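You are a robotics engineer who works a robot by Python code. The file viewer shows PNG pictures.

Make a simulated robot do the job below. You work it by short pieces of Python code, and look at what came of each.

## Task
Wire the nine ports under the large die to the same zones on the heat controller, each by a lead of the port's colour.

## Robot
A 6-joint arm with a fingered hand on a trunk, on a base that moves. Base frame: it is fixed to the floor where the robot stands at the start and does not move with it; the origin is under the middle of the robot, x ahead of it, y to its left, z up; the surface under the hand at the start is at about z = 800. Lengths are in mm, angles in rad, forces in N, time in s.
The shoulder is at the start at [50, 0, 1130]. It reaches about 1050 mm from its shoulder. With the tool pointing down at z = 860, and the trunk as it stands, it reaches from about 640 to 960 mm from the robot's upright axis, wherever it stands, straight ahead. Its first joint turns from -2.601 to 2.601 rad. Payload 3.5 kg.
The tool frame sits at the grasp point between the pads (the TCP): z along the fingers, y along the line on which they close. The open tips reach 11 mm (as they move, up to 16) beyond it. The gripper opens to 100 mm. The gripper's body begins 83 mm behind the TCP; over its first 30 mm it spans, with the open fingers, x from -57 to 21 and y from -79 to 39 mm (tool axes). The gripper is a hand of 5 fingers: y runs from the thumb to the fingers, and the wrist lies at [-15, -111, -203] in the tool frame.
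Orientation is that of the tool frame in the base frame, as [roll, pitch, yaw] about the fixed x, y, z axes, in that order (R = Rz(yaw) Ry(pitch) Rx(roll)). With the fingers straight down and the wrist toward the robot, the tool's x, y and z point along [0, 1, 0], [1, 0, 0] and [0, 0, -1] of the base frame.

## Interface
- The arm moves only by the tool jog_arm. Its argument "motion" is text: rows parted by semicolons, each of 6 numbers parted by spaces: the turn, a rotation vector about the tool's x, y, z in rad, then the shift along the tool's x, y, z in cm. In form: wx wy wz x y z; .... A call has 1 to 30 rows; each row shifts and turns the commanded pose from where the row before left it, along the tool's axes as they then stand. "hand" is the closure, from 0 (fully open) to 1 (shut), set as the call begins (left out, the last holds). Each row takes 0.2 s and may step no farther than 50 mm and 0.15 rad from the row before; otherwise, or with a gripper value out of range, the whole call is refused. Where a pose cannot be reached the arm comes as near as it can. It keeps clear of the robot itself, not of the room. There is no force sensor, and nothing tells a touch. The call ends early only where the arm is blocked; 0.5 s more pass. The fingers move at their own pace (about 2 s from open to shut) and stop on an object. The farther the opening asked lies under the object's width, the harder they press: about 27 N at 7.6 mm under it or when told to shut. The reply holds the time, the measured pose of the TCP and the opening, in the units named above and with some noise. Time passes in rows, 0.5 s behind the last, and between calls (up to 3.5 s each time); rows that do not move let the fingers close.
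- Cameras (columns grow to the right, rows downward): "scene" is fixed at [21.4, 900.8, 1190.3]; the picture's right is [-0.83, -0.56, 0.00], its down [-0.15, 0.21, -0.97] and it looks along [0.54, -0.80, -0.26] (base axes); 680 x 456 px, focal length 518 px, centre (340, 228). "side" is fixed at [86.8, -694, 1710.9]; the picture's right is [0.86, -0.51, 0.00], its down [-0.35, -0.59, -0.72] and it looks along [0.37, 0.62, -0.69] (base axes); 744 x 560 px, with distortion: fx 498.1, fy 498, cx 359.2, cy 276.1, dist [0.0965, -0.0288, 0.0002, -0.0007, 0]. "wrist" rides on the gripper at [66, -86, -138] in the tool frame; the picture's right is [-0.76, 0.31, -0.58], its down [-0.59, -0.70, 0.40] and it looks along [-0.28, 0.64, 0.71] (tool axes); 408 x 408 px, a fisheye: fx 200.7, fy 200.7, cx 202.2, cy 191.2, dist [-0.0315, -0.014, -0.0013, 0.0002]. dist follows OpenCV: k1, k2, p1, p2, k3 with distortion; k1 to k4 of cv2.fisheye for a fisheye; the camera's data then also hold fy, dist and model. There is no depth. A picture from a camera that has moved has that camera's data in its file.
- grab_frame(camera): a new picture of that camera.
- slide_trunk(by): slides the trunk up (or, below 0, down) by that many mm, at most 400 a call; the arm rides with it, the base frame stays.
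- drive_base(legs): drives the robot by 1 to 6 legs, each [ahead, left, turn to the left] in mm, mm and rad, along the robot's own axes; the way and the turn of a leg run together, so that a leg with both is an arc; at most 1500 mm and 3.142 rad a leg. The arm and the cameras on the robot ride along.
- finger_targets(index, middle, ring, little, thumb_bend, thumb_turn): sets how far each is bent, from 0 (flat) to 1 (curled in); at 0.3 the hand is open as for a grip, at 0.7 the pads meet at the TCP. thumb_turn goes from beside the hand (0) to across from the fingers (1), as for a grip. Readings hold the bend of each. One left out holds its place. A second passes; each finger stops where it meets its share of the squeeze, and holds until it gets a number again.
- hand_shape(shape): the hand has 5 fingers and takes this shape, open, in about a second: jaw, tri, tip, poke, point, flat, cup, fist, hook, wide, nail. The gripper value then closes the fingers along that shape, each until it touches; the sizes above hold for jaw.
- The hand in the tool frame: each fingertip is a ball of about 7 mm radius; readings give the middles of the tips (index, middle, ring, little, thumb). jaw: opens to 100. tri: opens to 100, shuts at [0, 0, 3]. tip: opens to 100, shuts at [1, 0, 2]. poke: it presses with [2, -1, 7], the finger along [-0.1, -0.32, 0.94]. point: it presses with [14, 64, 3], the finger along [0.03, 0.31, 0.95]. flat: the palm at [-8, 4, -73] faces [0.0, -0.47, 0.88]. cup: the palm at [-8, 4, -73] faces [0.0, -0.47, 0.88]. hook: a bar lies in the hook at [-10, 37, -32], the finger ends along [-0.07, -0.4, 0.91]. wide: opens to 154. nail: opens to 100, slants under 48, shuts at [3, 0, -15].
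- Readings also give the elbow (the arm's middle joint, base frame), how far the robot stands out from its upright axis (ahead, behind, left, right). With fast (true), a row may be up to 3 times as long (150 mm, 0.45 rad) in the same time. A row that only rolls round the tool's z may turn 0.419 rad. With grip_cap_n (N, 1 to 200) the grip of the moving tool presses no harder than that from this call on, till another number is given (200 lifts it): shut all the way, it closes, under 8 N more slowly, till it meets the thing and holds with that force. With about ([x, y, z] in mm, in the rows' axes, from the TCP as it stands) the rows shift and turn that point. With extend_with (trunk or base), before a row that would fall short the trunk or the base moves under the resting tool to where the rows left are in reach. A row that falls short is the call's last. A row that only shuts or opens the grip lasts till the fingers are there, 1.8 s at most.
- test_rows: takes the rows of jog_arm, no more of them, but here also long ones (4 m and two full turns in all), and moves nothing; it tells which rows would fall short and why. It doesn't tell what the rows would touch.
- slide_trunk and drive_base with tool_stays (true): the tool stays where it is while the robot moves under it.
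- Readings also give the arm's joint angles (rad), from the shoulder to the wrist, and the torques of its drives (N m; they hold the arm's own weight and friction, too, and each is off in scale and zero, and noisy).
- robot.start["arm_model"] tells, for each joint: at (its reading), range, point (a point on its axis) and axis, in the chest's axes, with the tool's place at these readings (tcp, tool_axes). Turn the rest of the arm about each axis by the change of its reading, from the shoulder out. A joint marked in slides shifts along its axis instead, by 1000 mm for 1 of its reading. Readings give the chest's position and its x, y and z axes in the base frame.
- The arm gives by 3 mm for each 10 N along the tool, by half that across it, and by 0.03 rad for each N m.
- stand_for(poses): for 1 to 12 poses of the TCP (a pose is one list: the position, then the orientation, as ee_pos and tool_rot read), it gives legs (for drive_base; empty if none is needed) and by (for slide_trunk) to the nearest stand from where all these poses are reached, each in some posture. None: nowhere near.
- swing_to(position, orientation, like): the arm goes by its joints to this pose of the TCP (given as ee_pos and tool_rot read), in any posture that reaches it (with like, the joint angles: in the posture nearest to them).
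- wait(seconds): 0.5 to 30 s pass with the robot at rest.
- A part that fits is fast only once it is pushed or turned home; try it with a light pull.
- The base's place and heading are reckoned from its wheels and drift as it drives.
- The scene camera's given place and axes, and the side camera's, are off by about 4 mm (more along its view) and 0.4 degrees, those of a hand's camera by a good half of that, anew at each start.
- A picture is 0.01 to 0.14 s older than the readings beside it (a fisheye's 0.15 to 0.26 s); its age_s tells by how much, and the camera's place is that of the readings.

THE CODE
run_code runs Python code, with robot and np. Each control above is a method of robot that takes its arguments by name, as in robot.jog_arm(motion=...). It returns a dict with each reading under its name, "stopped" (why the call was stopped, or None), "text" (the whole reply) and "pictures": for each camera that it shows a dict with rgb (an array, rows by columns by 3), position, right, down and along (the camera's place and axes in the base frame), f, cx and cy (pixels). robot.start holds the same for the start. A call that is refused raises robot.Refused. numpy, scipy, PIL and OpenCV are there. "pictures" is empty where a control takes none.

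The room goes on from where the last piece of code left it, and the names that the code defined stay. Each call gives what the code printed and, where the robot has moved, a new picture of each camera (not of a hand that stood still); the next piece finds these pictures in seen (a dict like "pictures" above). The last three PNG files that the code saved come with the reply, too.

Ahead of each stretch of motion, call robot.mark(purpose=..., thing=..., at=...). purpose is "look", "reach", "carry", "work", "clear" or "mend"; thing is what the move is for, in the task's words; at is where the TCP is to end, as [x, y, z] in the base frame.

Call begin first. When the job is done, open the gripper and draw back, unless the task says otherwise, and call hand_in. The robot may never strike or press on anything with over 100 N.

Request:
begin()

```text
The code runs in /workdir/runs/start0.
time_s: 0.0
ee_pos: [612.6, 79.0, 1156.2]
tool_rot: [3.141, 0.0, 1.571]
width: 100.0
shape: jaw
bend: [0.3, 0.3, 0.3, 0.3, 0.3, 0.98]
fingertips: [[6.7, 55.0, 0.0], [-10.9, 56.5, 3.6], [-28.5, 56.7, -0.4], [-43.1, 53.5, -20.7], [0.4, -57.7, 3.0]]
joint angles: [-0.136, 2.037, 0.0, 0.031, -0.082, -1.395, 0.122]
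joint torques: [-0.25, 12.47, 0.95, 12.35, 0.04, 0.63, 0.24]
elbow: [411.6, 49.2, 1316.9]
trunk travel left (down, up): [-625.0, 85.0]
robot x, y, heading: [0.6, 1.7, -0.001]
stands out: [684.0, 310.0, 310.0, 310.0]
chest position: [0.1, 1.6, 1129.0]
chest axes: [[1.0, 0.0, 0.0008], [0.0, 1.0, -0.0008], [-0.0008, 0.0008, 1.0]]
at 0 s; pictures: scene, wrist, side
```

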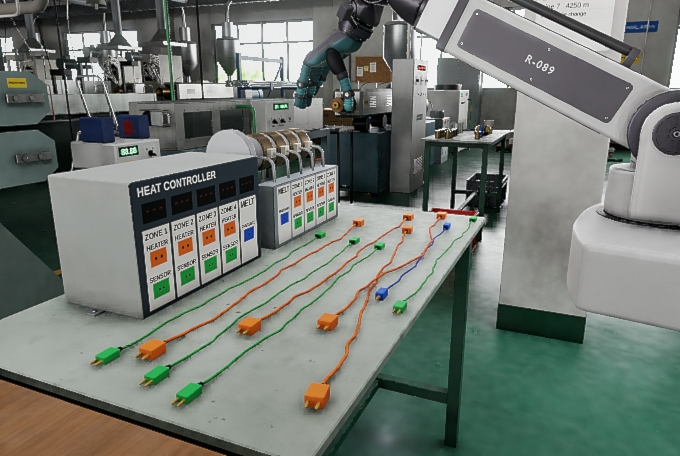

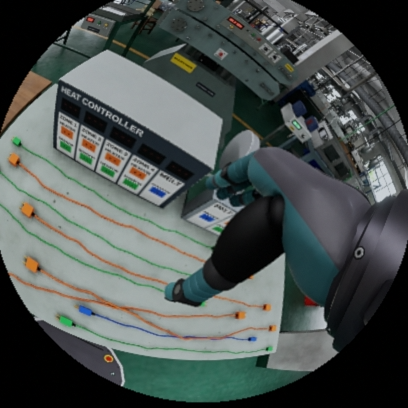

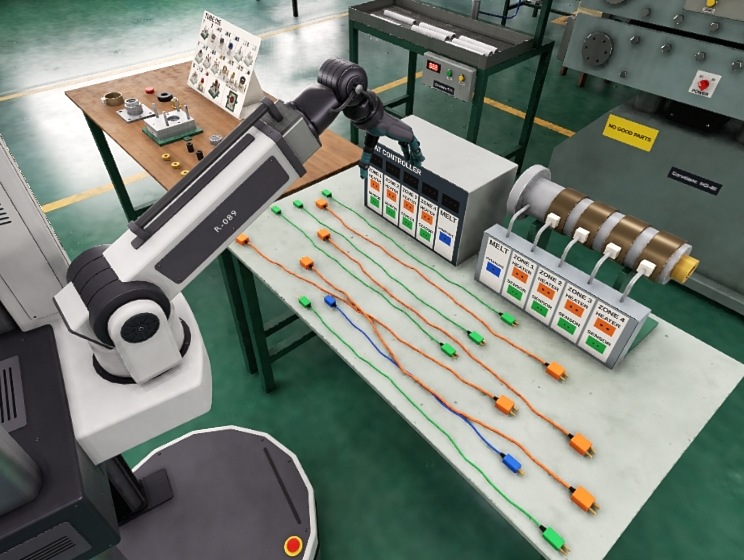

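```python
import cv2, os, json
from PIL import Image
s=robot.start
print(s.keys())
for k,v in s.items():
    if k not in('pictures','text'): print(k,v)
for k,p in s['pictures'].items():
    print(k,{a:(b if a!='rgb' else b.shape) for a,b in p.items()})
def save(img,name,sc=1,box=None):
    if box is not None:
        img=img[box[1]:box[3],box[0]:box[2]]
    im=cv2.resize(img,None,fx=sc,fy=sc,interpolation=cv2.INTER_CUBIC)
    Image.fromarray(im).save(name)
save(s['pictures']['scene']['rgb'],'a.png',3,(0,120,520,456))
save(s['pictures']['side']['rgb'],'b.png',3,(220,120,744,560))
save(s['pictures']['wrist']['rgb'],'c.png',3)
print(os.getcwd())
```

```text
dict_keys(['stopped', 'text', 'time_s', 'ee_pos', 'tool_rot', 'width', 'shape', 'bend', 'fingertips', 'joint angles', 'joint torques', 'elbow', 'trunk travel left (down, up)', 'robot x, y, heading', 'stands out', 'chest position', 'chest axes', 'pictures', 'arm_model'])
stopped None
time_s 0.0
ee_pos [612.6, 79.0, 1156.2]
tool_rot [3.141, 0.0, 1.571]
width 100.0
shape jaw
bend [0.3, 0.3, 0.3, 0.3, 0.3, 0.98]
fingertips [[6.7, 55.0, 0.0], [-10.9, 56.5, 3.6], [-28.5, 56.7, -0.4], [-43.1, 53.5, -20.7], [0.4, -57.7, 3.0]]
joint angles [-0.136, 2.037, 0.0, 0.031, -0.082, -1.395, 0.122]
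joint torques [-0.25, 12.47, 0.95, 12.35, 0.04, 0.63, 0.24]
elbow [411.6, 49.2, 1316.9]
trunk travel left (down, up) [-625.0, 85.0]
robot x, y, heading [0.6, 1.7, -0.001]
stands out [684.0, 310.0, 310.0, 310.0]
chest position [0.1, 1.6, 1129.0]
chest axes [[1.0, 0.0, 0.0008], [0.0, 1.0, -0.0008], [-0.0008, 0.0008, 1.0]]
arm_model {'at': [-0.13544, 2.0361, 0.0, 0.03142, -0.08255, -1.39539, 0.12287], 'range': [[-2.56563, 2.56563], [0.66323, 2.40855], [0.0, 0.0], [0.0, 0.33161], [-2.86234, 2.86234], [-2.00713, 2.00713], [-3.00197, 3.00197]], 'point': [[50.8, -0.8, -129.7], [50.9, -0.9, 0.3], [369.8, 42.4, 161.6], [415.3, 48.6, 184.6], [415.3, 48.6, 184.6], [503.9, 60.6, 229.4], [543.0, 60.7, 177.5]], 'axis': [[-0.0008, 0.0008, -1.0], [0.1351, -0.9908, -0.0009], [0.0, 0.0, 0.0], [0.8858, 0.1203, 0.4481], [0.8858, 0.1203, 0.4481], [0.098, -0.9925, 0.0728], [0.6012, 0.0007, -0.7991]], 'slides': [False, False, False, True, False, False, False], 'tcp': [614.9, 75.8, 26.4], 'tool_axes': [[-0.0001, 1.0, 0.0009], [1.0, 0.0001, -0.0008], [-0.0008, 0.0009, -1.0]]}
scene {'position': array([  21.4,  900.8, 1190.3]), 'right': array([-0.8274, -0.5617,  0.    ]), 'down': array([-0.1452,  0.2139, -0.966 ]), 'along': array([ 0.5426, -0.7992, -0.2586]), 'f': 518.3, 'cx': 340.0, 'cy': 228.0, 'age_s': 0.089, 'rgb': (456, 680, 3)}
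wrist {'position': array([ 525.3,  144.5, 1295.5]), 'right': array([ 0.3067, -0.7578,  0.576 ]), 'down': array([-0.7025, -0.5885, -0.4001]), 'along': array([ 0.6421, -0.2819, -0.7128]), 'f': 200.7, 'cx': 202.2, 'cy': 191.2, 'fy': 200.7, 'dist': array([-0.0315, -0.014 , -0.0013,  0.0002]), 'model': 'fisheye', 'age_s': 0.172, 'rgb': (408, 408, 3)}
side {'position': array([  86.8, -694. , 1710.9]), 'right': array([ 0.8598, -0.5107,  0.    ]), 'down': array([-0.3518, -0.5923, -0.7249]), 'along': array([ 0.3702,  0.6232, -0.6889]), 'f': 498.1, 'cx': 359.2, 'cy': 276.1, 'fy': 498.0, 'dist': array([ 0.0965, -0.0288,  0.0002, -0.0007,  0.    ]), 'model': 'radial', 'age_s': 0.101, 'rgb': (560, 744, 3)}
/workdir/runs/start0
at 0 s; pictures: a.png, b.png, c.png
```

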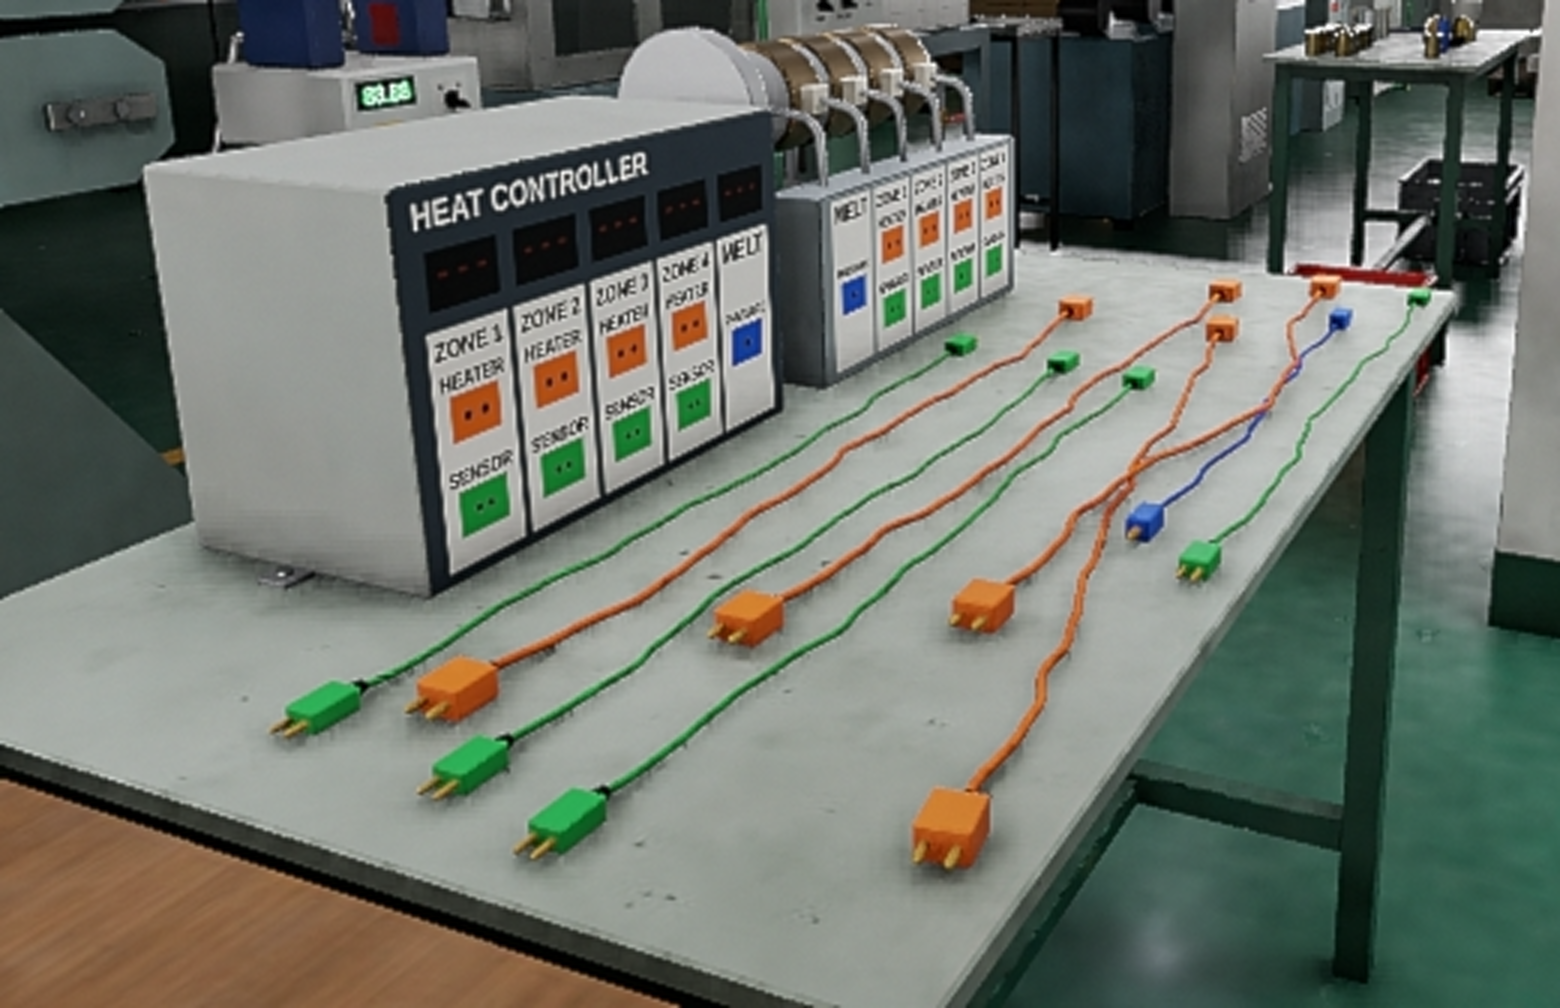

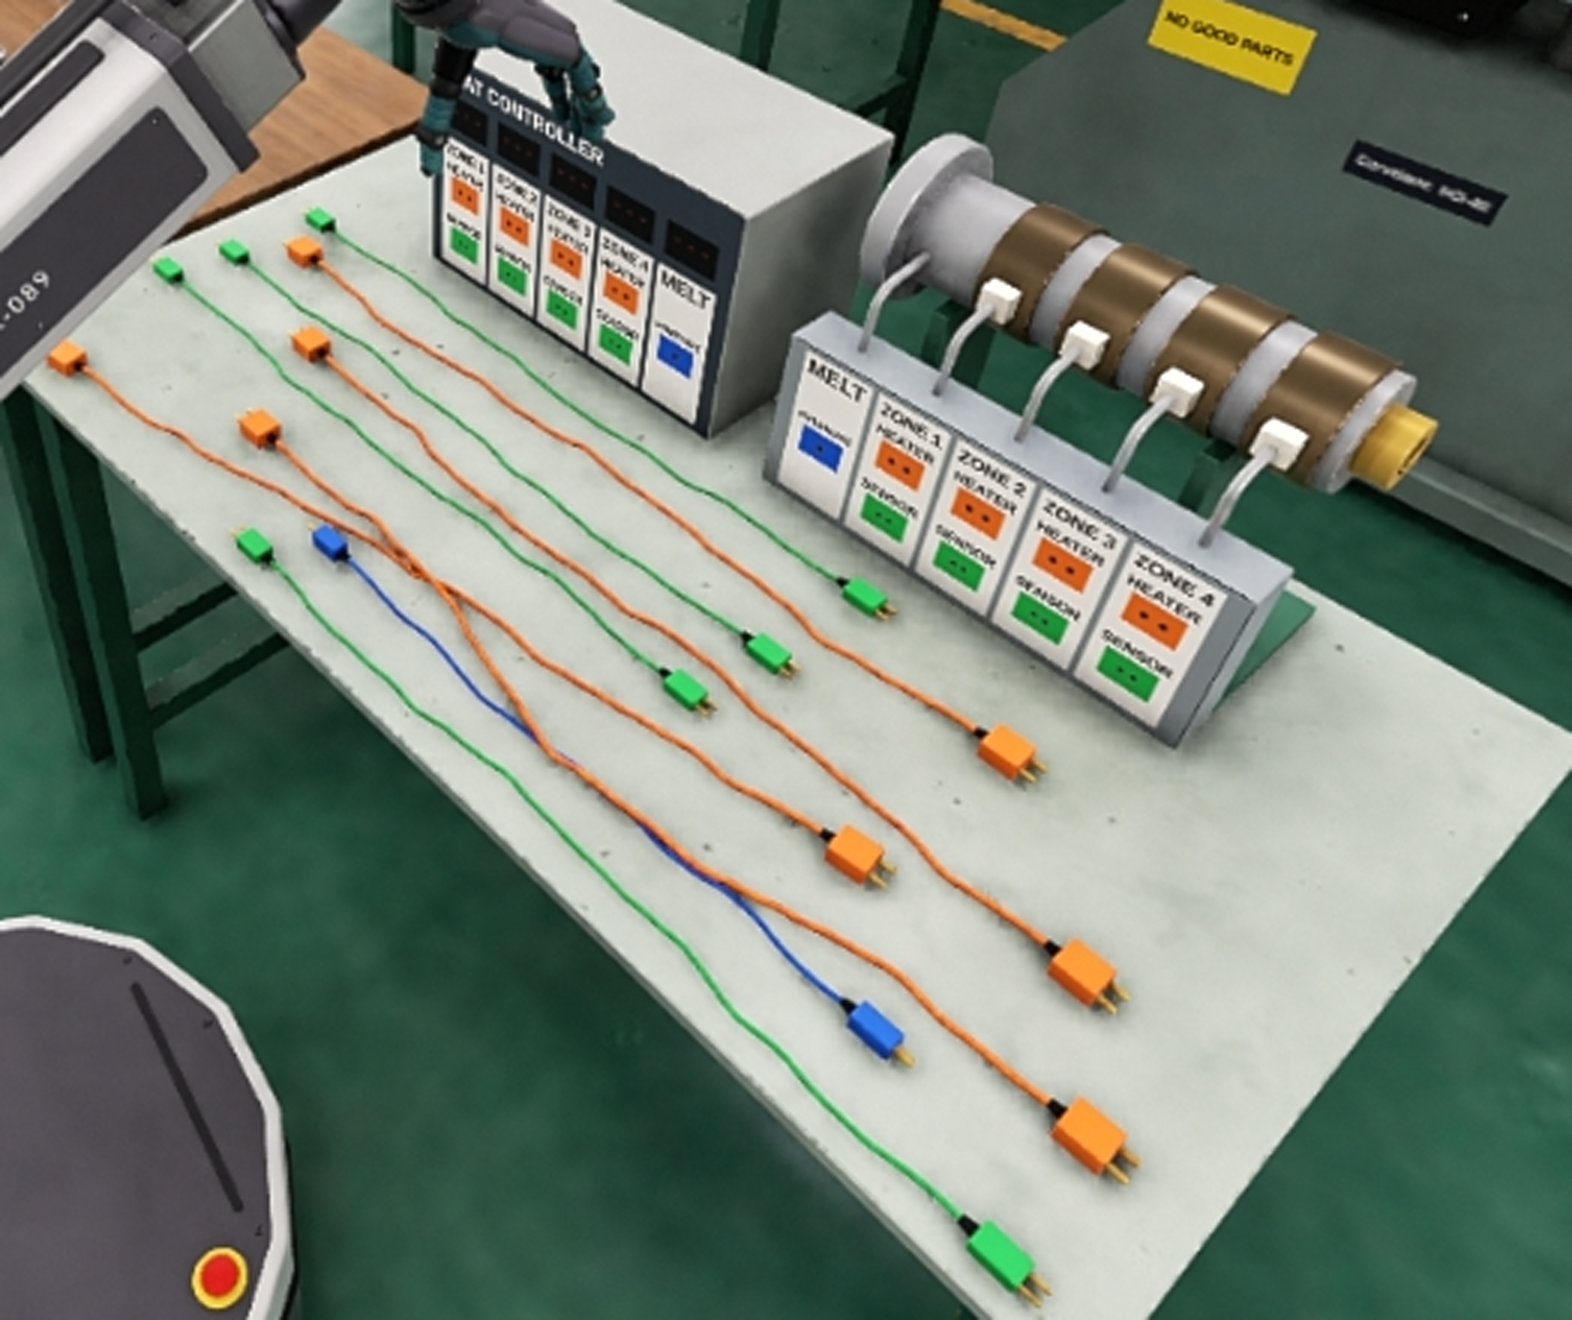

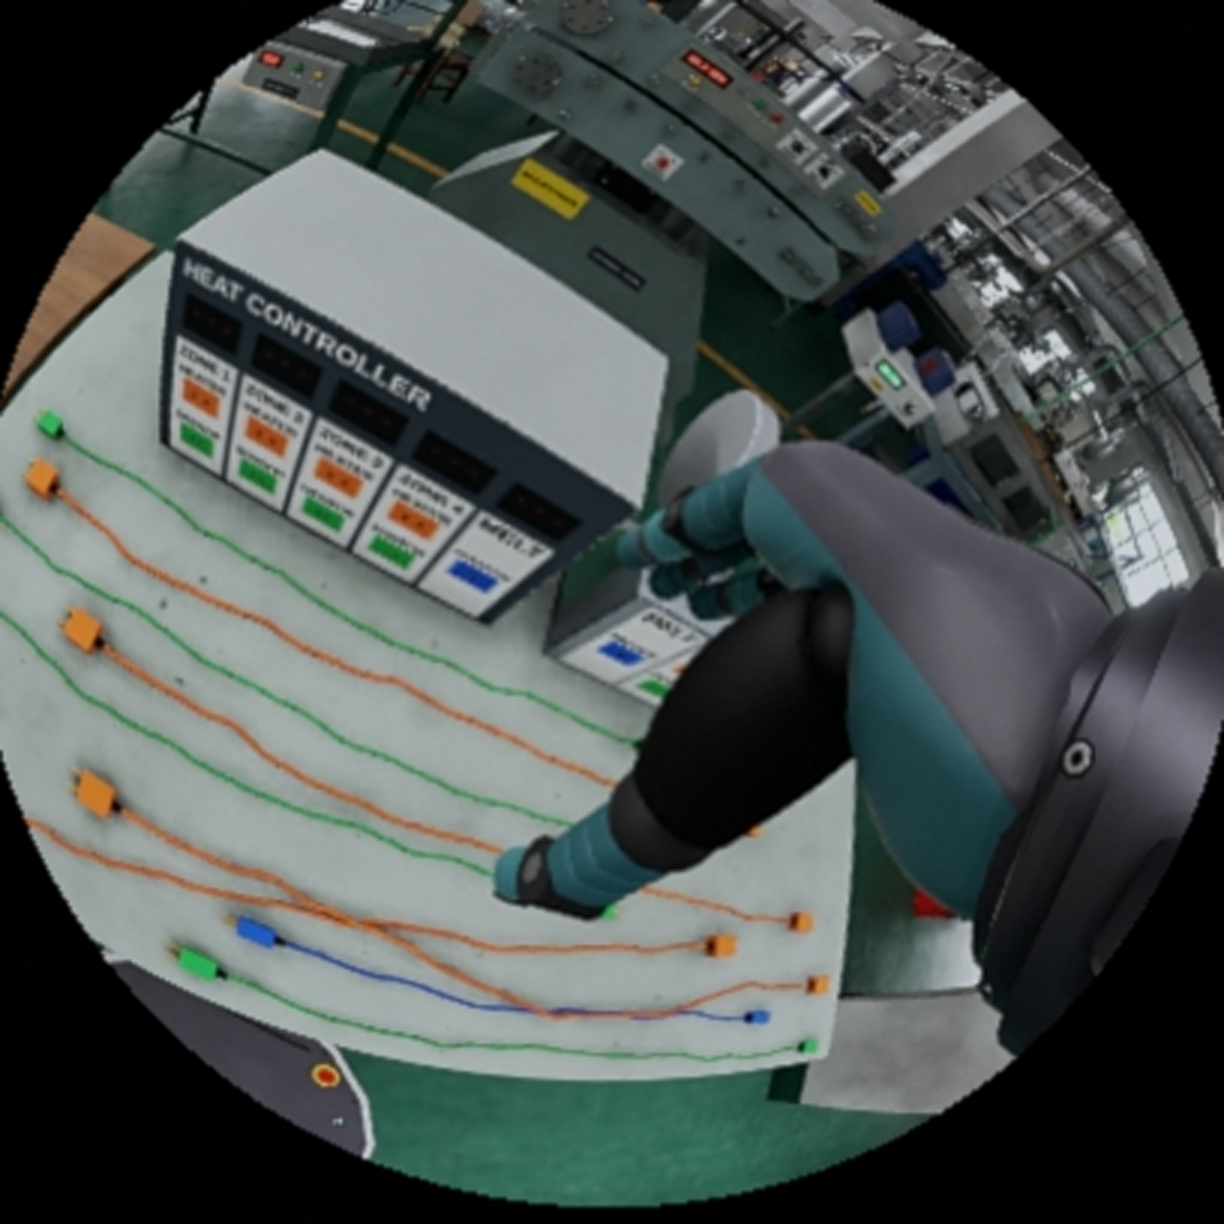

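```python
import time
from scipy.spatial.transform import Rotation as Rot
from scipy.optimize import least_squares
def grab(cam,n=4):
    ps=[]
    for i in range(n):
        r=robot.grab_frame(camera=cam)
        ps.append(r['pictures'][cam])
    p=dict(ps[-1]); p['rgb']=np.clip(np.mean([q['rgb'].astype(float) for q in ps],0)+.5,0,255).astype(np.uint8)
    p['all']=ps; p['r']=r
    return p
t=time.time()
P0={c:grab(c,6) for c in ('scene','side','wrist')}
print(time.time()-t)
print(P0['wrist']['r']['text'])
for q in P0['wrist']['all']: print(q['position'],q['along'])
save(P0['scene']['rgb'],'a.png',6,(120,160,360,330))
save(P0['side']['rgb'],'b.png',8,(350,130,530,290))
save(P0['side']['rgb'],'c.png',8,(460,210,660,380))
```

```text
14.087267875671387
taken
[ 525.3  144.5 1295.5] [ 0.6421 -0.2819 -0.7128]
[ 525.3  144.5 1295.5] [ 0.6421 -0.2819 -0.7128]
[ 525.3  144.5 1295.5] [ 0.6421 -0.2819 -0.7128]
[ 525.3  144.5 1295.5] [ 0.6421 -0.2819 -0.7128]
[ 525.3  144.5 1295.5] [ 0.6421 -0.2819 -0.7128]
[ 525.3  144.5 1295.5] [ 0.6421 -0.2819 -0.7128]
at 0 s; pictures: a.png, b.png, c.png
```

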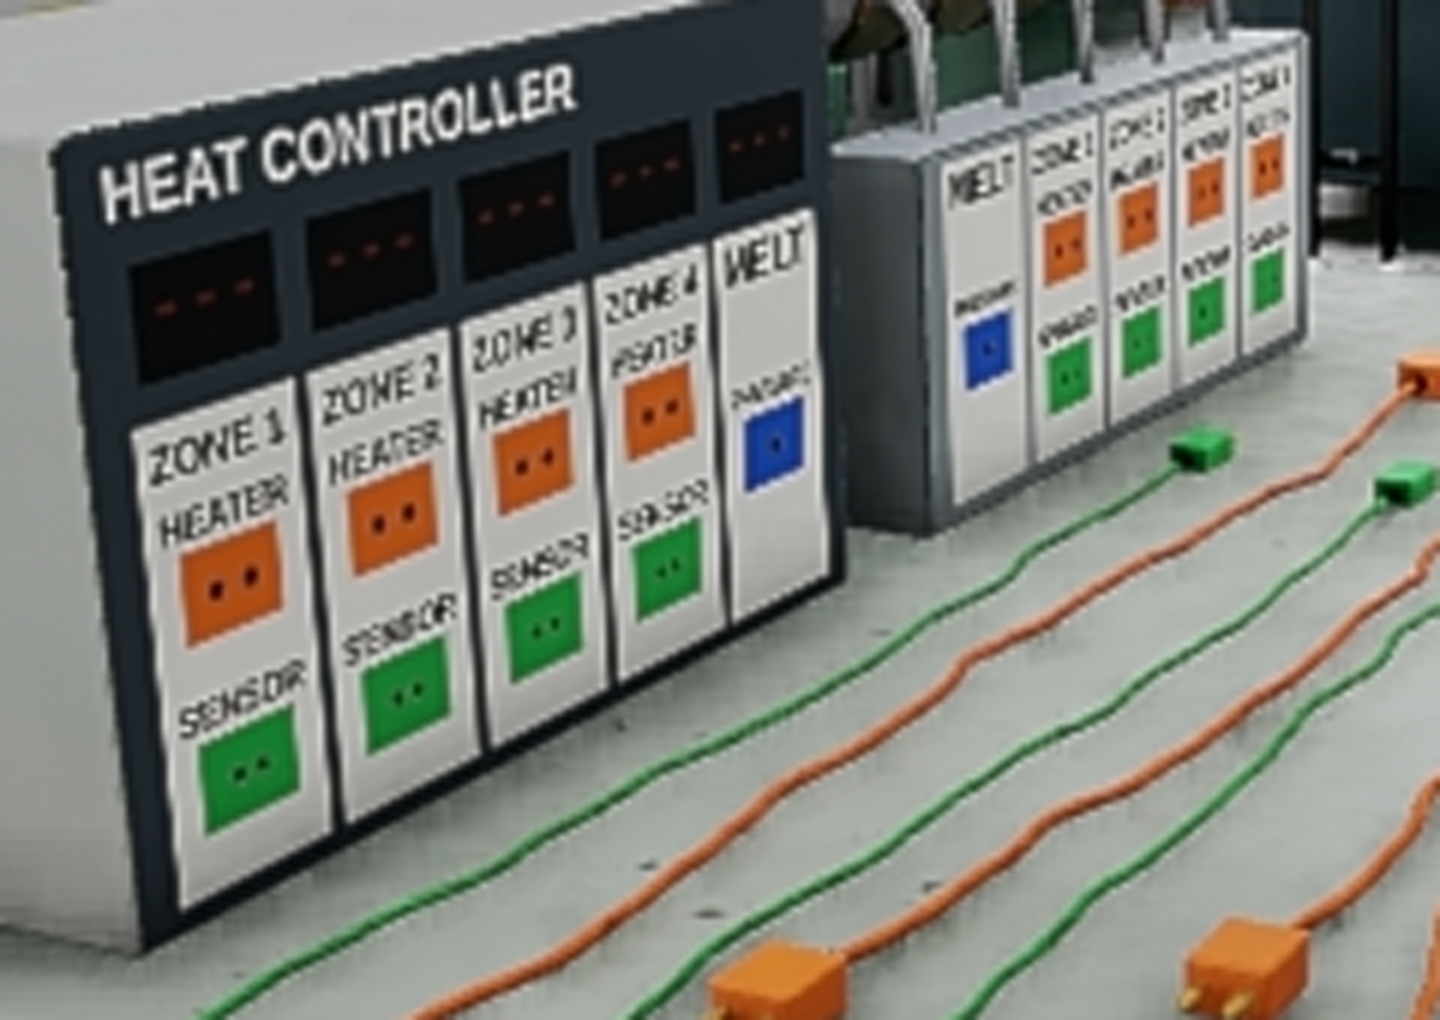

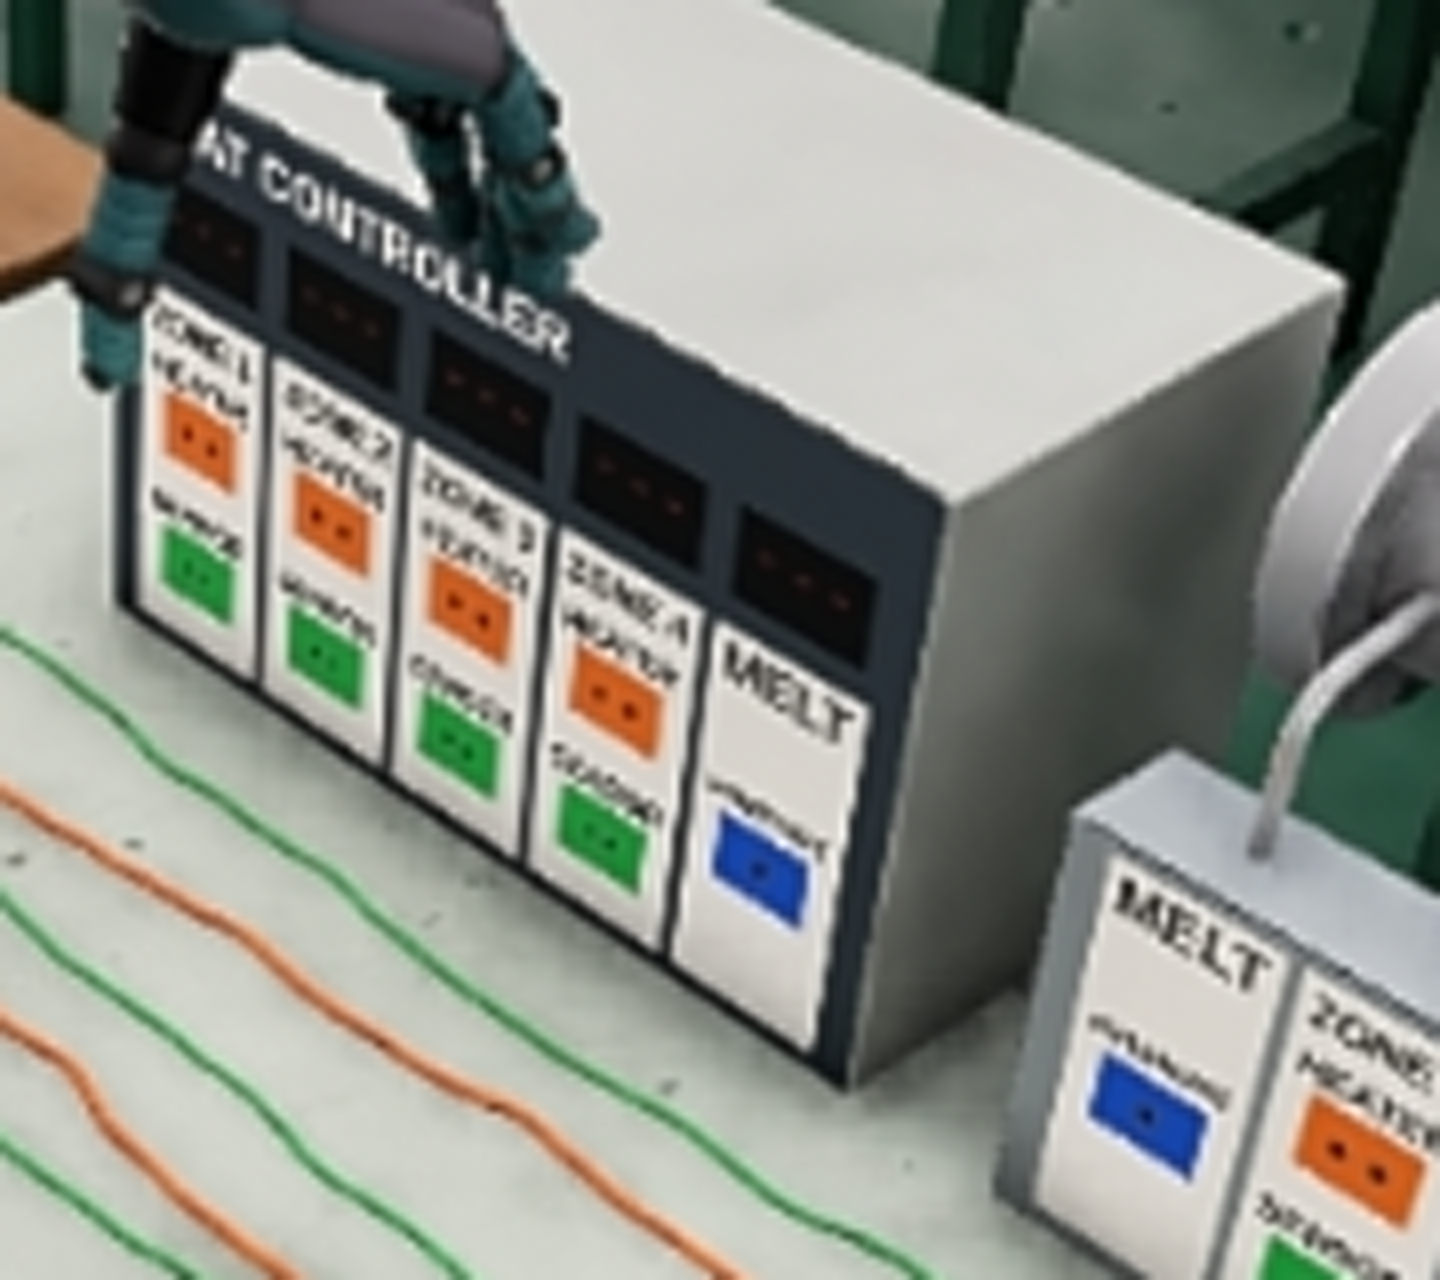

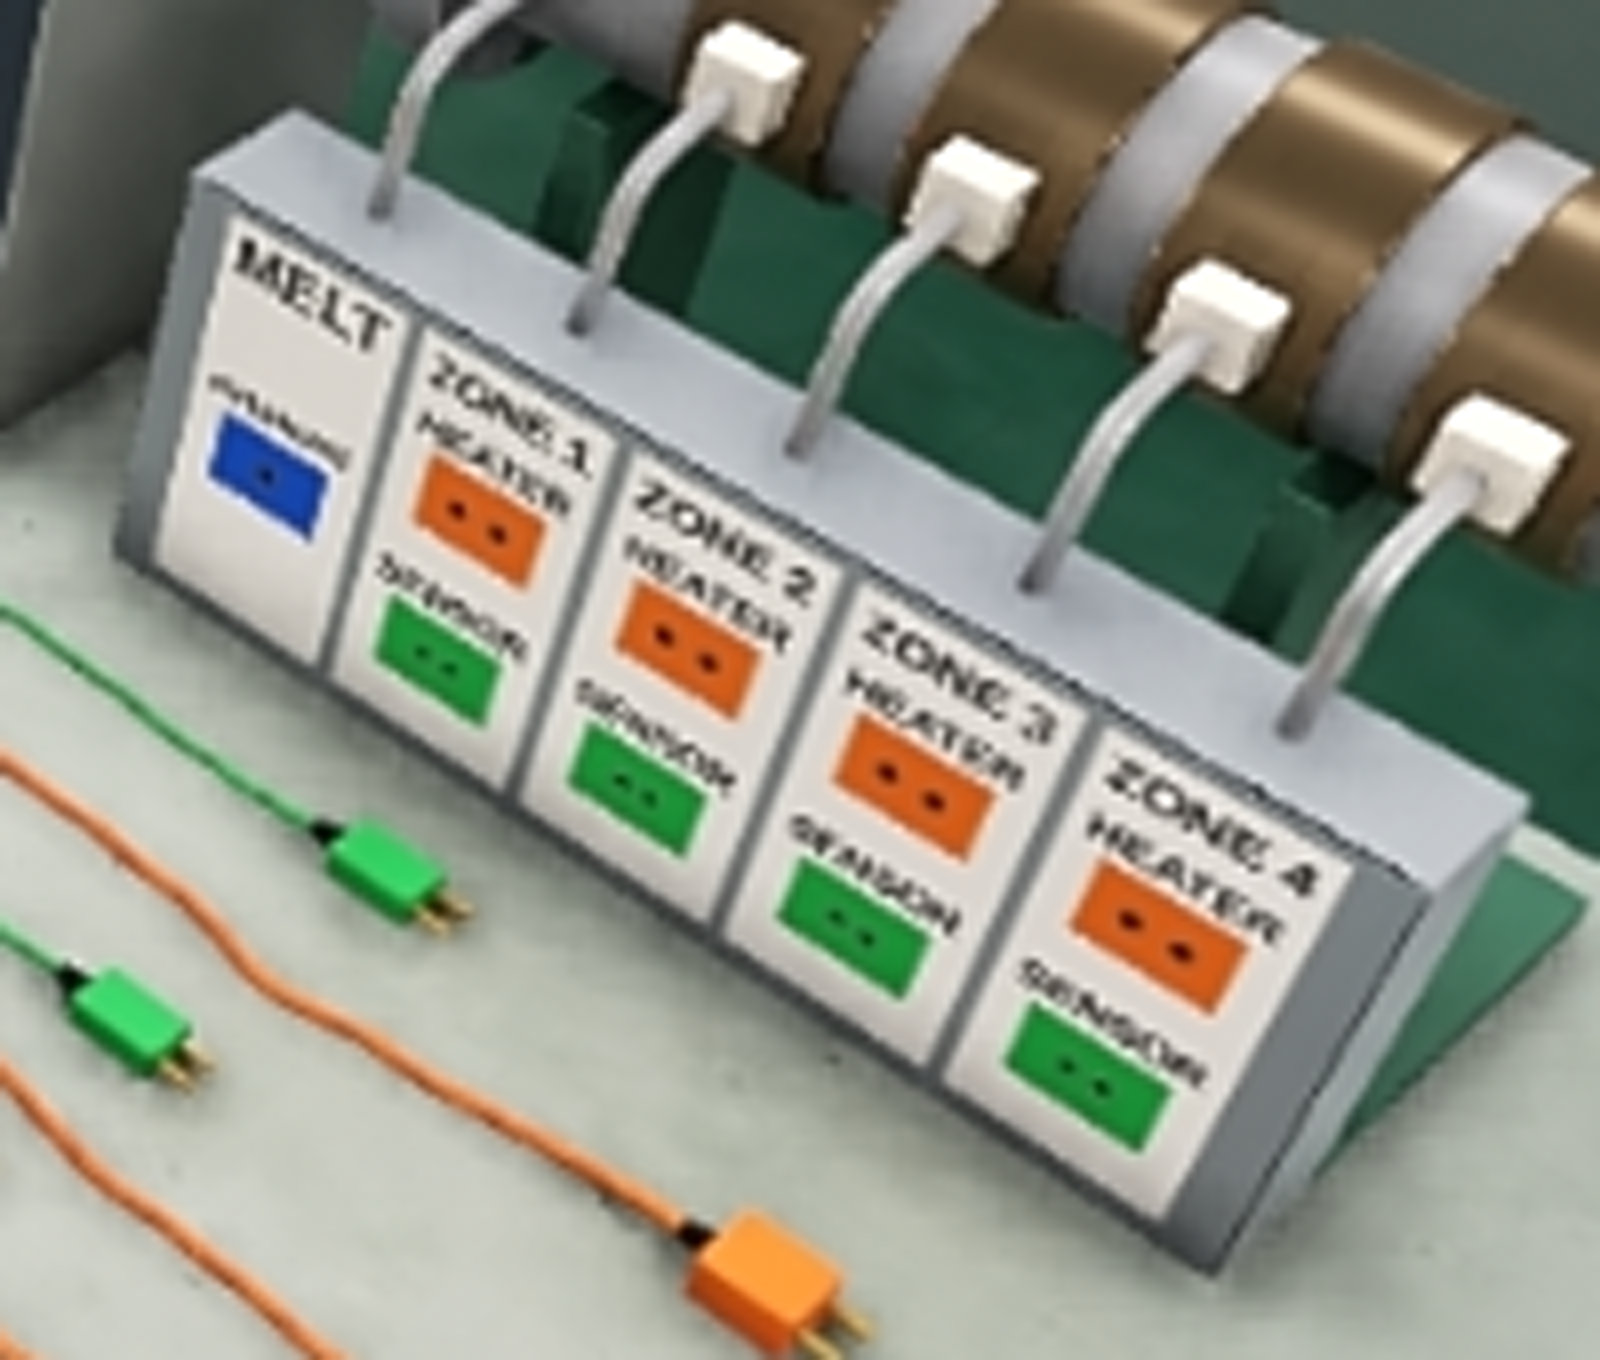

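```python
def camR(p):
    M=np.array([p['right'],p['down'],p['along']],float)
    u,_,vt=np.linalg.svd(M); return u@vt   # world->cam
def proj(p,X):
    X=np.asarray(X,float); sh=X.shape[:-1]; X=X.reshape(-1,3)
    c=(X-p['position'])@camR(p).T
    f=p['f']; fy=p.get('fy',f)
    if p.get('model')=='fisheye':
        r=np.hypot(c[:,0],c[:,1]); th=np.arctan2(r,c[:,2]); k=p['dist']
        td=th*(1+k[0]*th**2+k[1]*th**4+k[2]*th**6+k[3]*th**8)
        x=td*c[:,0]/np.maximum(r,1e-9); y=td*c[:,1]/np.maximum(r,1e-9)
    else:
        x=c[:,0]/c[:,2]; y=c[:,1]/c[:,2]
        if 'dist' in p:
            k1,k2,p1,p2,k3=p['dist']; r2=x*x+y*y; g=1+k1*r2+k2*r2**2+k3*r2**3
            x,y=x*g+2*p1*x*y+p2*(r2+2*x*x), y*g+p1*(r2+2*y*y)+2*p2*x*y
    return np.stack([f*x+p['cx'],fy*y+p['cy']],-1).reshape(sh+(2,))
def ray(p,uv):
    uv=np.asarray(uv,float); sh=uv.shape[:-1]; uv=uv.reshape(-1,2)
    f=p['f']; fy=p.get('fy',f)
    x=(uv[:,0]-p['cx'])/f; y=(uv[:,1]-p['cy'])/fy
    if p.get('model')=='fisheye':
        td=np.hypot(x,y); th=td.copy(); k=p['dist']
        for i in range(30):
            th=td/(1+k[0]*th**2+k[1]*th**4+k[2]*th**6+k[3]*th**8)
        s=np.sin(th)/np.maximum(td,1e-9)
        d=np.stack([x*s,y*s,np.cos(th)],-1)
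    else:
        if 'dist' in p:
            k1,k2,p1,p2,k3=p['dist']; x0,y0=x.copy(),y.copy()
            for i in range(30):
                r2=x*x+y*y; g=1+k1*r2+k2*r2**2+k3*r2**3
                x,y=(x0-2*p1*x*y-p2*(r2+2*x*x))/g,(y0-p1*(r2+2*y*y)-2*p2*x*y)/g
        d=np.stack([x,y,np.ones_like(x)],-1)
    d=d/np.linalg.norm(d,axis=1)[:,None]
    return (d@camR(p)).reshape(sh+(3,))
def onz(p,uv,z):
    d=ray(p,uv); t=(z-p['position'][2])/d[...,2]; return p['position']+d*t[...,None]
def tri(obs):
    A=np.zeros((3,3));b=np.zeros(3)
    for p,uv in obs:
        d=ray(p,uv); M=np.eye(3)-np.outer(d,d); A+=M; b+=M@p['position']
    X=np.linalg.solve(A,b)
    return X,[np.round(proj(p,X)-uv,2) for p,uv in obs]
def cmask(img,col):
    h=cv2.cvtColor(img,cv2.COLOR_RGB2HSV).astype(int)
    H,S,V=h[...,0],h[...,1],h[...,2]
    if col=='o': return (H>=4)&(H<=20)&(S>130)&(V>110)
    if col=='g': return (H>=55)&(H<=78)&(S>120)&(V>90)
    if col=='b': return (H>=103)&(H<=122)&(S>130)&(V>90)
def blobs(img,col,k=3,amin=8):
    m=cmask(img,col).astype(np.uint8)
    m=cv2.morphologyEx(m,cv2.MORPH_CLOSE,np.ones((2,2),np.uint8)) if 0 else m
    from scipy import ndimage as ni
    m=ni.binary_fill_holes(m)
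    m=ni.binary_opening(m,np.ones((k,k)))
    L,n=ni.label(m); out=[]
    for i in range(1,n+1):
        ys,xs=np.nonzero(L==i)
        if len(xs)>=amin: out.append((round(xs.mean(),2),round(ys.mean(),2),len(xs)))
    return out
for c in P0:
    for col in 'ogb':
        print(c,col,[(float(a),float(b),n) for a,b,n in blobs(P0[c]['rgb'],col,4 if c!='wrist' else 3)])
```

```text
scene o [(330.5, 187.0, 28), (320.5, 191.5, 32), (309.0, 196.0, 43), (297.06, 200.62, 64), (440.5, 216.0, 40), (410.0, 216.5, 20), (359.92, 222.92, 24), (229.14, 227.98, 125), (403.5, 230.0, 20), (208.36, 236.62, 154), (184.89, 245.9, 192), (158.09, 256.59, 236), (327.79, 321.43, 264), (250.0, 325.07, 279), (152.46, 348.93, 399), (317.12, 394.95, 522), (6.01, 390.56, 129), (3.35, 405.28, 74), (91.71, 415.84, 111), (19.28, 424.53, 127), (45.41, 441.74, 909), (5.5, 429.0, 28), (107.72, 444.55, 722), (184.53, 448.77, 494), (1.5, 445.5, 16), (2.5, 452.5, 36)]
scene g [(330.5, 206.5, 24), (320.5, 211.5, 24), (310.0, 216.5, 38), (297.5, 222.5, 46), (230.54, 254.37, 105), (209.97, 264.39, 129), (187.13, 275.06, 157), (160.99, 287.7, 199), (400.79, 305.34, 71), (108.16, 354.32, 219), (509.5, 360.5, 16), (157.3, 373.23, 246), (506.54, 370.54, 48), (189.09, 391.39, 274), (524.15, 404.2, 179), (504.5, 397.5, 16), (535.5, 402.5, 16), (508.09, 413.94, 53), (494.8, 425.08, 51), (534.9, 442.66, 139), (499.5, 442.5, 16), (597.0, 449.5, 20)]
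scene b [(284.06, 217.62, 64), (248.36, 233.45, 97), (382.71, 292.25, 68)]
side o [(171.08, 104.92, 24), (541.49, 122.13, 55), (140.0, 123.5, 20), (561.05, 129.78, 98), (195.93, 139.41, 29), (174.86, 155.39, 369), (192.68, 158.29, 38), (374.42, 184.6, 52), (391.0, 195.06, 64), (319.93, 203.3, 61), (408.27, 205.67, 73), (426.61, 217.34, 76), (322.66, 233.7, 77), (241.1, 239.28, 71), (305.41, 262.06, 90), (679.5, 269.01, 171), (519.52, 274.8, 126), (545.39, 290.61, 147), (351.92, 304.03, 38), (573.66, 307.94, 167), (370.5, 318.5, 16), (604.33, 326.57, 192), (555.05, 370.2, 224), (504.17, 404.56, 241), (580.03, 443.84, 300), (582.37, 498.38, 364), (292.57, 544.52, 187)]
side g [(325.0, 192.5, 20), (374.5, 201.5, 48), (297.0, 203.5, 20), (275.36, 209.14, 28), (390.02, 211.58, 53), (407.13, 222.9, 60), (424.47, 234.09, 64), (514.18, 292.28, 104), (304.0, 301.0, 63), (538.94, 308.0, 118), (507.07, 318.29, 97), (566.39, 325.63, 135), (475.06, 337.04, 104), (595.3, 344.08, 155), (447.44, 349.32, 96), (227.5, 375.17, 282), (237.49, 402.45, 457), (218.52, 411.09, 226), (711.79, 510.96, 5733), (729.09, 457.94, 34), (131.14, 460.36, 28), (737.5, 468.5, 24), (552.69, 538.15, 259)]
side b [(444.82, 238.42, 77), (492.99, 268.95, 98), (328.94, 299.95, 64), (510.86, 462.75, 183)]
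wrist o [(66.85, 132.38, 68), (88.44, 145.1, 81), (13.37, 158.95, 76), (112.43, 158.86, 88), (137.17, 173.0, 89), (27.11, 209.64, 112), (31.22, 264.28, 127), (109.4, 304.36, 55), (267.17, 307.13, 23), (124.58, 308.38, 26), (240.85, 314.5, 40), (272.42, 327.89, 19), (108.41, 358.07, 29)]
wrist g [(16.05, 141.08, 38), (65.09, 146.32, 44), (85.23, 158.23, 52), (107.33, 170.93, 58), (130.33, 183.64, 55), (217.5, 228.5, 14), (65.63, 320.59, 86), (269.0, 348.0, 9)]
wrist b [(157.0, 191.5, 64), (206.51, 217.44, 43), (84.92, 310.24, 79), (252.17, 338.67, 18)]
at 0 s; pictures: none, as the robot has not moved
```

```python
from scipy import ndimage as ni
def chroma(img,col):
    f=img.astype(float); R,G,B=f[...,0],f[...,1],f[...,2]
    if col=='o': return R-B
    if col=='g': return G-R
    if col=='b': return B-R
def softc(img,col,uv,rad=16):
    c=chroma(img,col); u,v=int(round(uv[0])),int(round(uv[1]))
    x0,y0=max(u-rad,0),max(v-rad,0)
    w=c[y0:v+rad+1,x0:u+rad+1]
    peak=np.percentile(c[v-2:v+3,u-2:u+3],75)
    m=ni.binary_fill_holes(w>peak*.5); L,n=ni.label(m); l=L[v-y0,u-x0]
    m=L==l
    inner=ni.binary_erosion(m,iterations=1); outer=ni.binary_dilation(m,iterations=2)
    ring=ni.binary_dilation(m,iterations=3)&~outer
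    bg=np.median(w[ring]); pk=np.median(w[inner]) if inner.sum()>3 else peak
    a=np.clip((w-bg)/(pk-bg),0,1)*outer; a[inner]=1
    ys,xs=np.mgrid[:w.shape[0],:w.shape[1]]
    return np.array([(a*xs).sum()/a.sum()+x0,(a*ys).sum()/a.sum()+y0]),a.sum()
seed={'scene':{'Co1':(158,256.6),'Co2':(184.9,245.9),'Co3':(208.4,236.6),'Co4':(229,228),'Cg1':(161,287.7),'Cg2':(187,275),'Cg3':(210,264.4),'Cg4':(230.5,254.4),'Cb0':(248.4,233.5),
 'Db0':(284,217.6),'Do1':(297,200.6),'Do2':(309,196),'Do3':(320.5,191.5),'Do4':(330.5,187),'Dg1':(297.5,222.5),'Dg2':(310,216.5),'Dg3':(320.5,211.5),'Dg4':(330.5,206.5)},
'side':{'Co1':(374.4,184.6),'Co2':(391,195),'Co3':(408.3,205.7),'Co4':(426.6,217.3),'Cg1':(374.5,201.5),'Cg2':(390,211.6),'Cg3':(407,222.9),'Cg4':(424.5,234),'Cb0':(444.8,238.4),
 'Db0':(493,269),'Do1':(519.5,274.8),'Do2':(545.4,290.6),'Do3':(573.7,307.9),'Do4':(604.3,326.6),'Dg1':(514.2,292.3),'Dg2':(539,308),'Dg3':(566.4,325.6),'Dg4':(595.3,344)},
'wrist':{'Co1':(66.85,132.4),'Co2':(88.4,145.1),'Co3':(112.4,158.9),'Co4':(137.2,173),'Cg1':(65,146.3),'Cg2':(85.2,158.2),'Cg3':(107.3,170.9),'Cg4':(130.3,183.6),'Cb0':(157,191.5),'Db0':(206.5,217.4)}}
obs0={c:{k:softc(P0[c]['rgb'],k[1],uv)[0]+0.5 for k,uv in seed[c].items()} for c in seed}
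for k in seed['scene']:
    X,res=tri([(P0[c],obs0[c][k]) for c in ('scene','side')])
    s_=''
    if k in obs0['wrist']:
        X2,res2=tri([(P0[c],obs0[c][k]) for c in ('scene','side','wrist')]); s_=(X2.round(1),res2)
    print(k,X.round(1),res,s_)
```

```text
Co1 [769.4 359.4 898.3] [array([2.9 , 3.49]), array([ 0.81, -2.62])] (array([767.4, 361.5, 898.7]), [array([2.64, 3.81]), array([-0.15, -2.87]), array([1.13, 0.06])])
Co2 [781.9 290.1 898.5] [array([2.71, 3.26]), array([ 0.88, -2.67])] (array([779.8, 292.4, 898.5]), [array([2.42, 3.72]), array([-0.16, -2.89]), array([1.31, 0.  ])])
Co3 [793.9 221.3 898.8] [array([2.56, 3.08]), array([ 0.96, -2.74])] (array([792.2, 223.5, 898.5]), [array([2.33, 3.62]), array([-0.04, -2.86]), array([ 1.3 , -0.13])])
Co4 [806.3 152.  898.8] [array([2.38, 2.84]), array([ 1.02, -2.74])] (array([804.6, 154.2, 898.2]), [array([2.2 , 3.46]), array([ 0.02, -2.79]), array([ 1.33, -0.26])])
Cg1 [770.  358.8 839.8] [array([2.95, 3.33]), array([ 0.89, -2.5 ])] (array([767.7, 361.3, 840.3]), [array([2.63, 3.74]), array([-0.2 , -2.83]), array([1.24, 0.1 ])])
Cg2 [782.4 289.5 840. ] [array([2.75, 3.11]), array([ 0.95, -2.54])] (array([780.1, 292.1, 840.3]), [array([2.44, 3.64]), array([-0.18, -2.82]), array([1.36, 0.02])])
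Cg3 [794.3 220.6 840.4] [array([2.62, 2.96]), array([ 1.04, -2.62])] (array([792.2, 223.2, 840.3]), [array([2.37, 3.58]), array([-0.1 , -2.82]), array([ 1.4 , -0.11])])
Cg4 [806.5 151.4 840.8] [array([2.46, 2.75]), array([ 1.1 , -2.65])] (array([804.5, 153.9, 840.3]), [array([2.31, 3.44]), array([-0.03, -2.74]), array([ 1.39, -0.28])])
Cb0 [818.7  82.7 869. ] [array([2.33, 2.67]), array([ 1.15, -2.79])] (array([817. ,  84.8, 868.2]), [array([2.25, 3.36]), array([ 0.1 , -2.76]), array([ 1.33, -0.41])])
Db0 [846.6 -75.2 869.5] [array([2.08, 2.34]), array([ 1.32, -2.92])] (array([845. , -73.6, 868.3]), [array([2.19, 3.04]), array([ 0.28, -2.69]), array([ 1.17, -0.65])])
Do1 [ 859.3 -143.8  899.4] [array([1.98, 2.27]), array([ 1.4 , -3.07])] 
Do2 [ 871.9 -212.9  899.4] [array([1.93, 2.18]), array([ 1.51, -3.2 ])] 
Do3 [ 884.  -282.3  899.8] [array([1.84, 2.06]), array([ 1.6 , -3.26])] 
Do4 [ 897.1 -351.4  899.5] [array([1.82, 2.01]), array([ 1.75, -3.45])] 
Dg1 [ 859.1 -144.6  841.6] [array([2.05, 2.21]), array([ 1.44, -2.97])] 
Dg2 [ 871.2 -213.6  841.8] [array([1.94, 2.07]), array([ 1.51, -3.01])] 
Dg3 [ 884.5 -282.7  841.3] [array([1.92, 2.02]), array([ 1.63, -3.17])] 
Dg4 [ 897.1 -351.8  841.3] [array([1.88, 1.96]), array([ 1.76, -3.33])]
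at 0 s; pictures: none, as the robot has not moved
```

```python
def adj(p,dx):
    q=dict(p); R=Rot.from_rotvec(dx[3:6]).as_matrix()
    q['position']=p['position']+dx[:3]
    M=camR(p)@R.T
    q['right'],q['down'],q['along']=M
    return q
plugseed={ # name: scene, side, wrist
'GaL':((108.2,354.3),(325.5,192.8),(16,141)),'GaR':((320,235),(507,318.3),None),
'OaL':((152.5,349),(320,203.3),(13.4,159)),'OaR':((359,222.9),(555,370.2),None),
'GbL':((157.3,373.2),(297,203.5),None),'GbR':((354,240.5),(475,337),None),
'ObL':((250,325),(322.7,233.7),(27.1,209.6)),'ObR':((408.5,217),(580,443.8),(267.2,307.1)),
'GcL':((189,391.4),(275.4,209.1),None),'GcR':((379.5,246),(447.4,349.3),None),
'OcL':((317,395),(241.1,239.3),None),'OcR':((407,230),(504.2,404.6),(240.8,314.5)),
'OdL':((327.8,321.4),(305.4,262),(31.2,264.3)),'OdR':((441,216),(582.4,498.4),(272.4,327.9)),
'BaL':((382,293),(329,300),(85,310.2)),'BaR':((446.5,226),(510.9,462.8),(252.2,338.7)),
'GdL':((400,305.5),(304,301),(65.6,320.6)),'GdR':((473,219),(552.7,538.2),(269,348))}
def plugc(img,col,uv):
    c=chroma(img,col); u,v=int(round(uv[0])),int(round(uv[1])); rad=22
    x0,y0=max(u-rad,0),max(v-rad,0); w=c[y0:v+rad+1,x0:u+rad+1]
    peak=np.percentile(c[v-1:v+2,u-1:u+2],75)
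    W=cv2.resize(w,None,fx=4,fy=4,interpolation=cv2.INTER_LINEAR)>peak*.5
    L,n=ni.label(W); W=L==L[(v-y0)*4+2,(u-x0)*4+2]
    d=ni.distance_transform_edt(ni.binary_fill_holes(W)); r=d.max()*.6
    core=d>r; L,n=ni.label(core); core=L==L.flat[d.argmax()]
    m=ni.distance_transform_edt(~core)<=r
    ys,xs=np.nonzero(m); return np.array([(xs.mean()+.5)/4+x0,(ys.mean()+.5)/4+y0])
pobs={}
for k,v in plugseed.items():
    for c,uv in zip(('scene','side','wrist'),v):
        if uv is not None: pobs[(k,c)]=plugc(P0[c]['rgb'],k[0].lower(),uv)
def portmodel(q):
    # q: x,y of Co1, yaw, zg, zo, zb, pitch, die offset along, die offset normal, die yaw diff
    n=np.array([np.cos(q[2]),np.sin(q[2]),0]); t=np.array([n[1],-n[0],0]); o=np.array([q[0],q[1],0]); out={}
    zz={'g':q[3],'o':q[4],'b':q[5]}
    for col in 'go':
        for i in range(4): out['C%s%d'%(col,i+1)]=o+t*q[6]*i+[0,0,zz[col]]
    out['Cb0']=o+t*q[6]*4+[0,0,zz['b']]
    o2=o+t*q[7]+n*q[8]; t2=np.array([np.sin(q[2]+q[9]),-np.cos(q[2]+q[9]),0])
    out['Db0']=o2+[0,0,zz['b']]
    for col in 'go':
        for i in range(4): out['D%s%d'%(col,i+1)]=o2+t2*q[6]*(i+1)+[0,0,zz[col]]
    return out
names=list(plugseed); cams=('scene','side','wrist')
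def unpack(x): return {c:adj(P0[c],x[6*i:6*i+6]) for i,c in enumerate(cams)},portmodel(x[18:28]),x[28:31],x[31:].reshape(-1,2)
def res(x):
    C,pm,hz,xy=unpack(x); r=[]
    for c in cams:
        for k,uv in obs0[c].items(): r+=list((proj(C[c],pm[k])-uv)/.15)
    for (k,c),uv in pobs.items():
        r+=list((proj(C[c],[*xy[names.index(k)],hz['GOB'.index(k[0])]])-uv)/.4)
    for i,c in enumerate(cams):
        f=.55 if c=='wrist' else 1
        r+=list(x[6*i:6*i+3]/(4*f)); r+=list(x[6*i+3:6*i+6]/(.006*f))
    return np.array(r)
x0=np.r_[np.zeros(18),768,361,.177,840,898,869,70,440,0,0,806,809,808,np.array([onz(P0['side'],pobs[(k,'side')],807)[:2] for k in names]).ravel()]
S=least_squares(res,x0,x_scale='jac',loss='soft_l1')
C0,pm0,hz0,xy0=unpack(S.x)
np.set_printoptions(suppress=True,precision=3,linewidth=150)
print(S.x[:18].reshape(3,6),S.x[18:31],np.sqrt(np.mean(S.fun**2)))
for k,v in zip(names,xy0): print(k,v.round(1))
for k,v in pm0.items(): print(k,v.round(1))
# top view rectification
def topview(p,z,xr=(300,1000),yr=(-650,650),sc=1.2):
    ys=np.arange(yr[1],yr[0],-1/sc); xs=np.arange(xr[1],xr[0],-1/sc)
    X,Y=np.meshgrid(xs,ys,indexing='ij'); uv=proj(p,np.stack([X,Y,np.full_like(X,z)],-1)).astype(np.float32)-.5
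    return cv2.remap(p['rgb'],uv[...,0],uv[...,1],cv2.INTER_CUBIC)
Image.fromarray(topview(C0['side'],804)).save('a.png')
save(P0['scene']['rgb'],'b.png',6,(80,280,350,420))
save(P0['side']['rgb'],'c.png',8,(480,380,620,560))
```

```text
[[-0.526  2.406 -1.724  0.     0.004 -0.006]
 [ 0.158  1.675 -1.687  0.007 -0.003  0.001]
 [ 0.11  -1.256  1.052 -0.001 -0.002  0.002]] [765.409 362.452   0.173 843.441 901.373 871.549  70.06  440.267  -0.05    0.002 810.898 811.673 812.72 ] 0.4847131770385974
GaL [683.2 522. ]
GaR [ 805.9 -177.2]
OaL [641.3 478.2]
OaR [ 788.5 -340.7]
GbL [579.3 515.8]
GbR [ 701.8 -184. ]
ObL [576.3 338.5]
ObR [ 699.4 -484.1]
GcL [508.1 520.9]
GcR [ 624.9 -179.3]
OcL [367.1 437.2]
OcR [ 635.5 -349.9]
OdL [479.4 253.6]
OdR [ 622. -556.]
BaL [465.4  92.7]
BaR [ 559.7 -447.9]
GdL [411.  123.2]
GdR [ 528.8 -575.9]
Cg1 [765.4 362.5 843.4]
Cg2 [777.5 293.4 843.4]
Cg3 [789.5 224.4 843.4]
Cg4 [801.6 155.4 843.4]
Co1 [765.4 362.5 901.4]
Co2 [777.5 293.4 901.4]
Co3 [789.5 224.4 901.4]
Co4 [801.6 155.4 901.4]
Cb0 [813.7  86.4 871.5]
Db0 [841.2 -71.2 871.5]
Dg1 [ 853.4 -140.2  843.4]
Dg2 [ 865.6 -209.2  843.4]
Dg3 [ 877.8 -278.2  843.4]
Dg4 [ 890.1 -347.2  843.4]
Do1 [ 853.4 -140.2  901.4]
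Do2 [ 865.6 -209.2  901.4]
Do3 [ 877.8 -278.2  901.4]
Do4 [ 890.1 -347.2  901.4]
at 0 s; pictures: a.png, b.png, c.png
```

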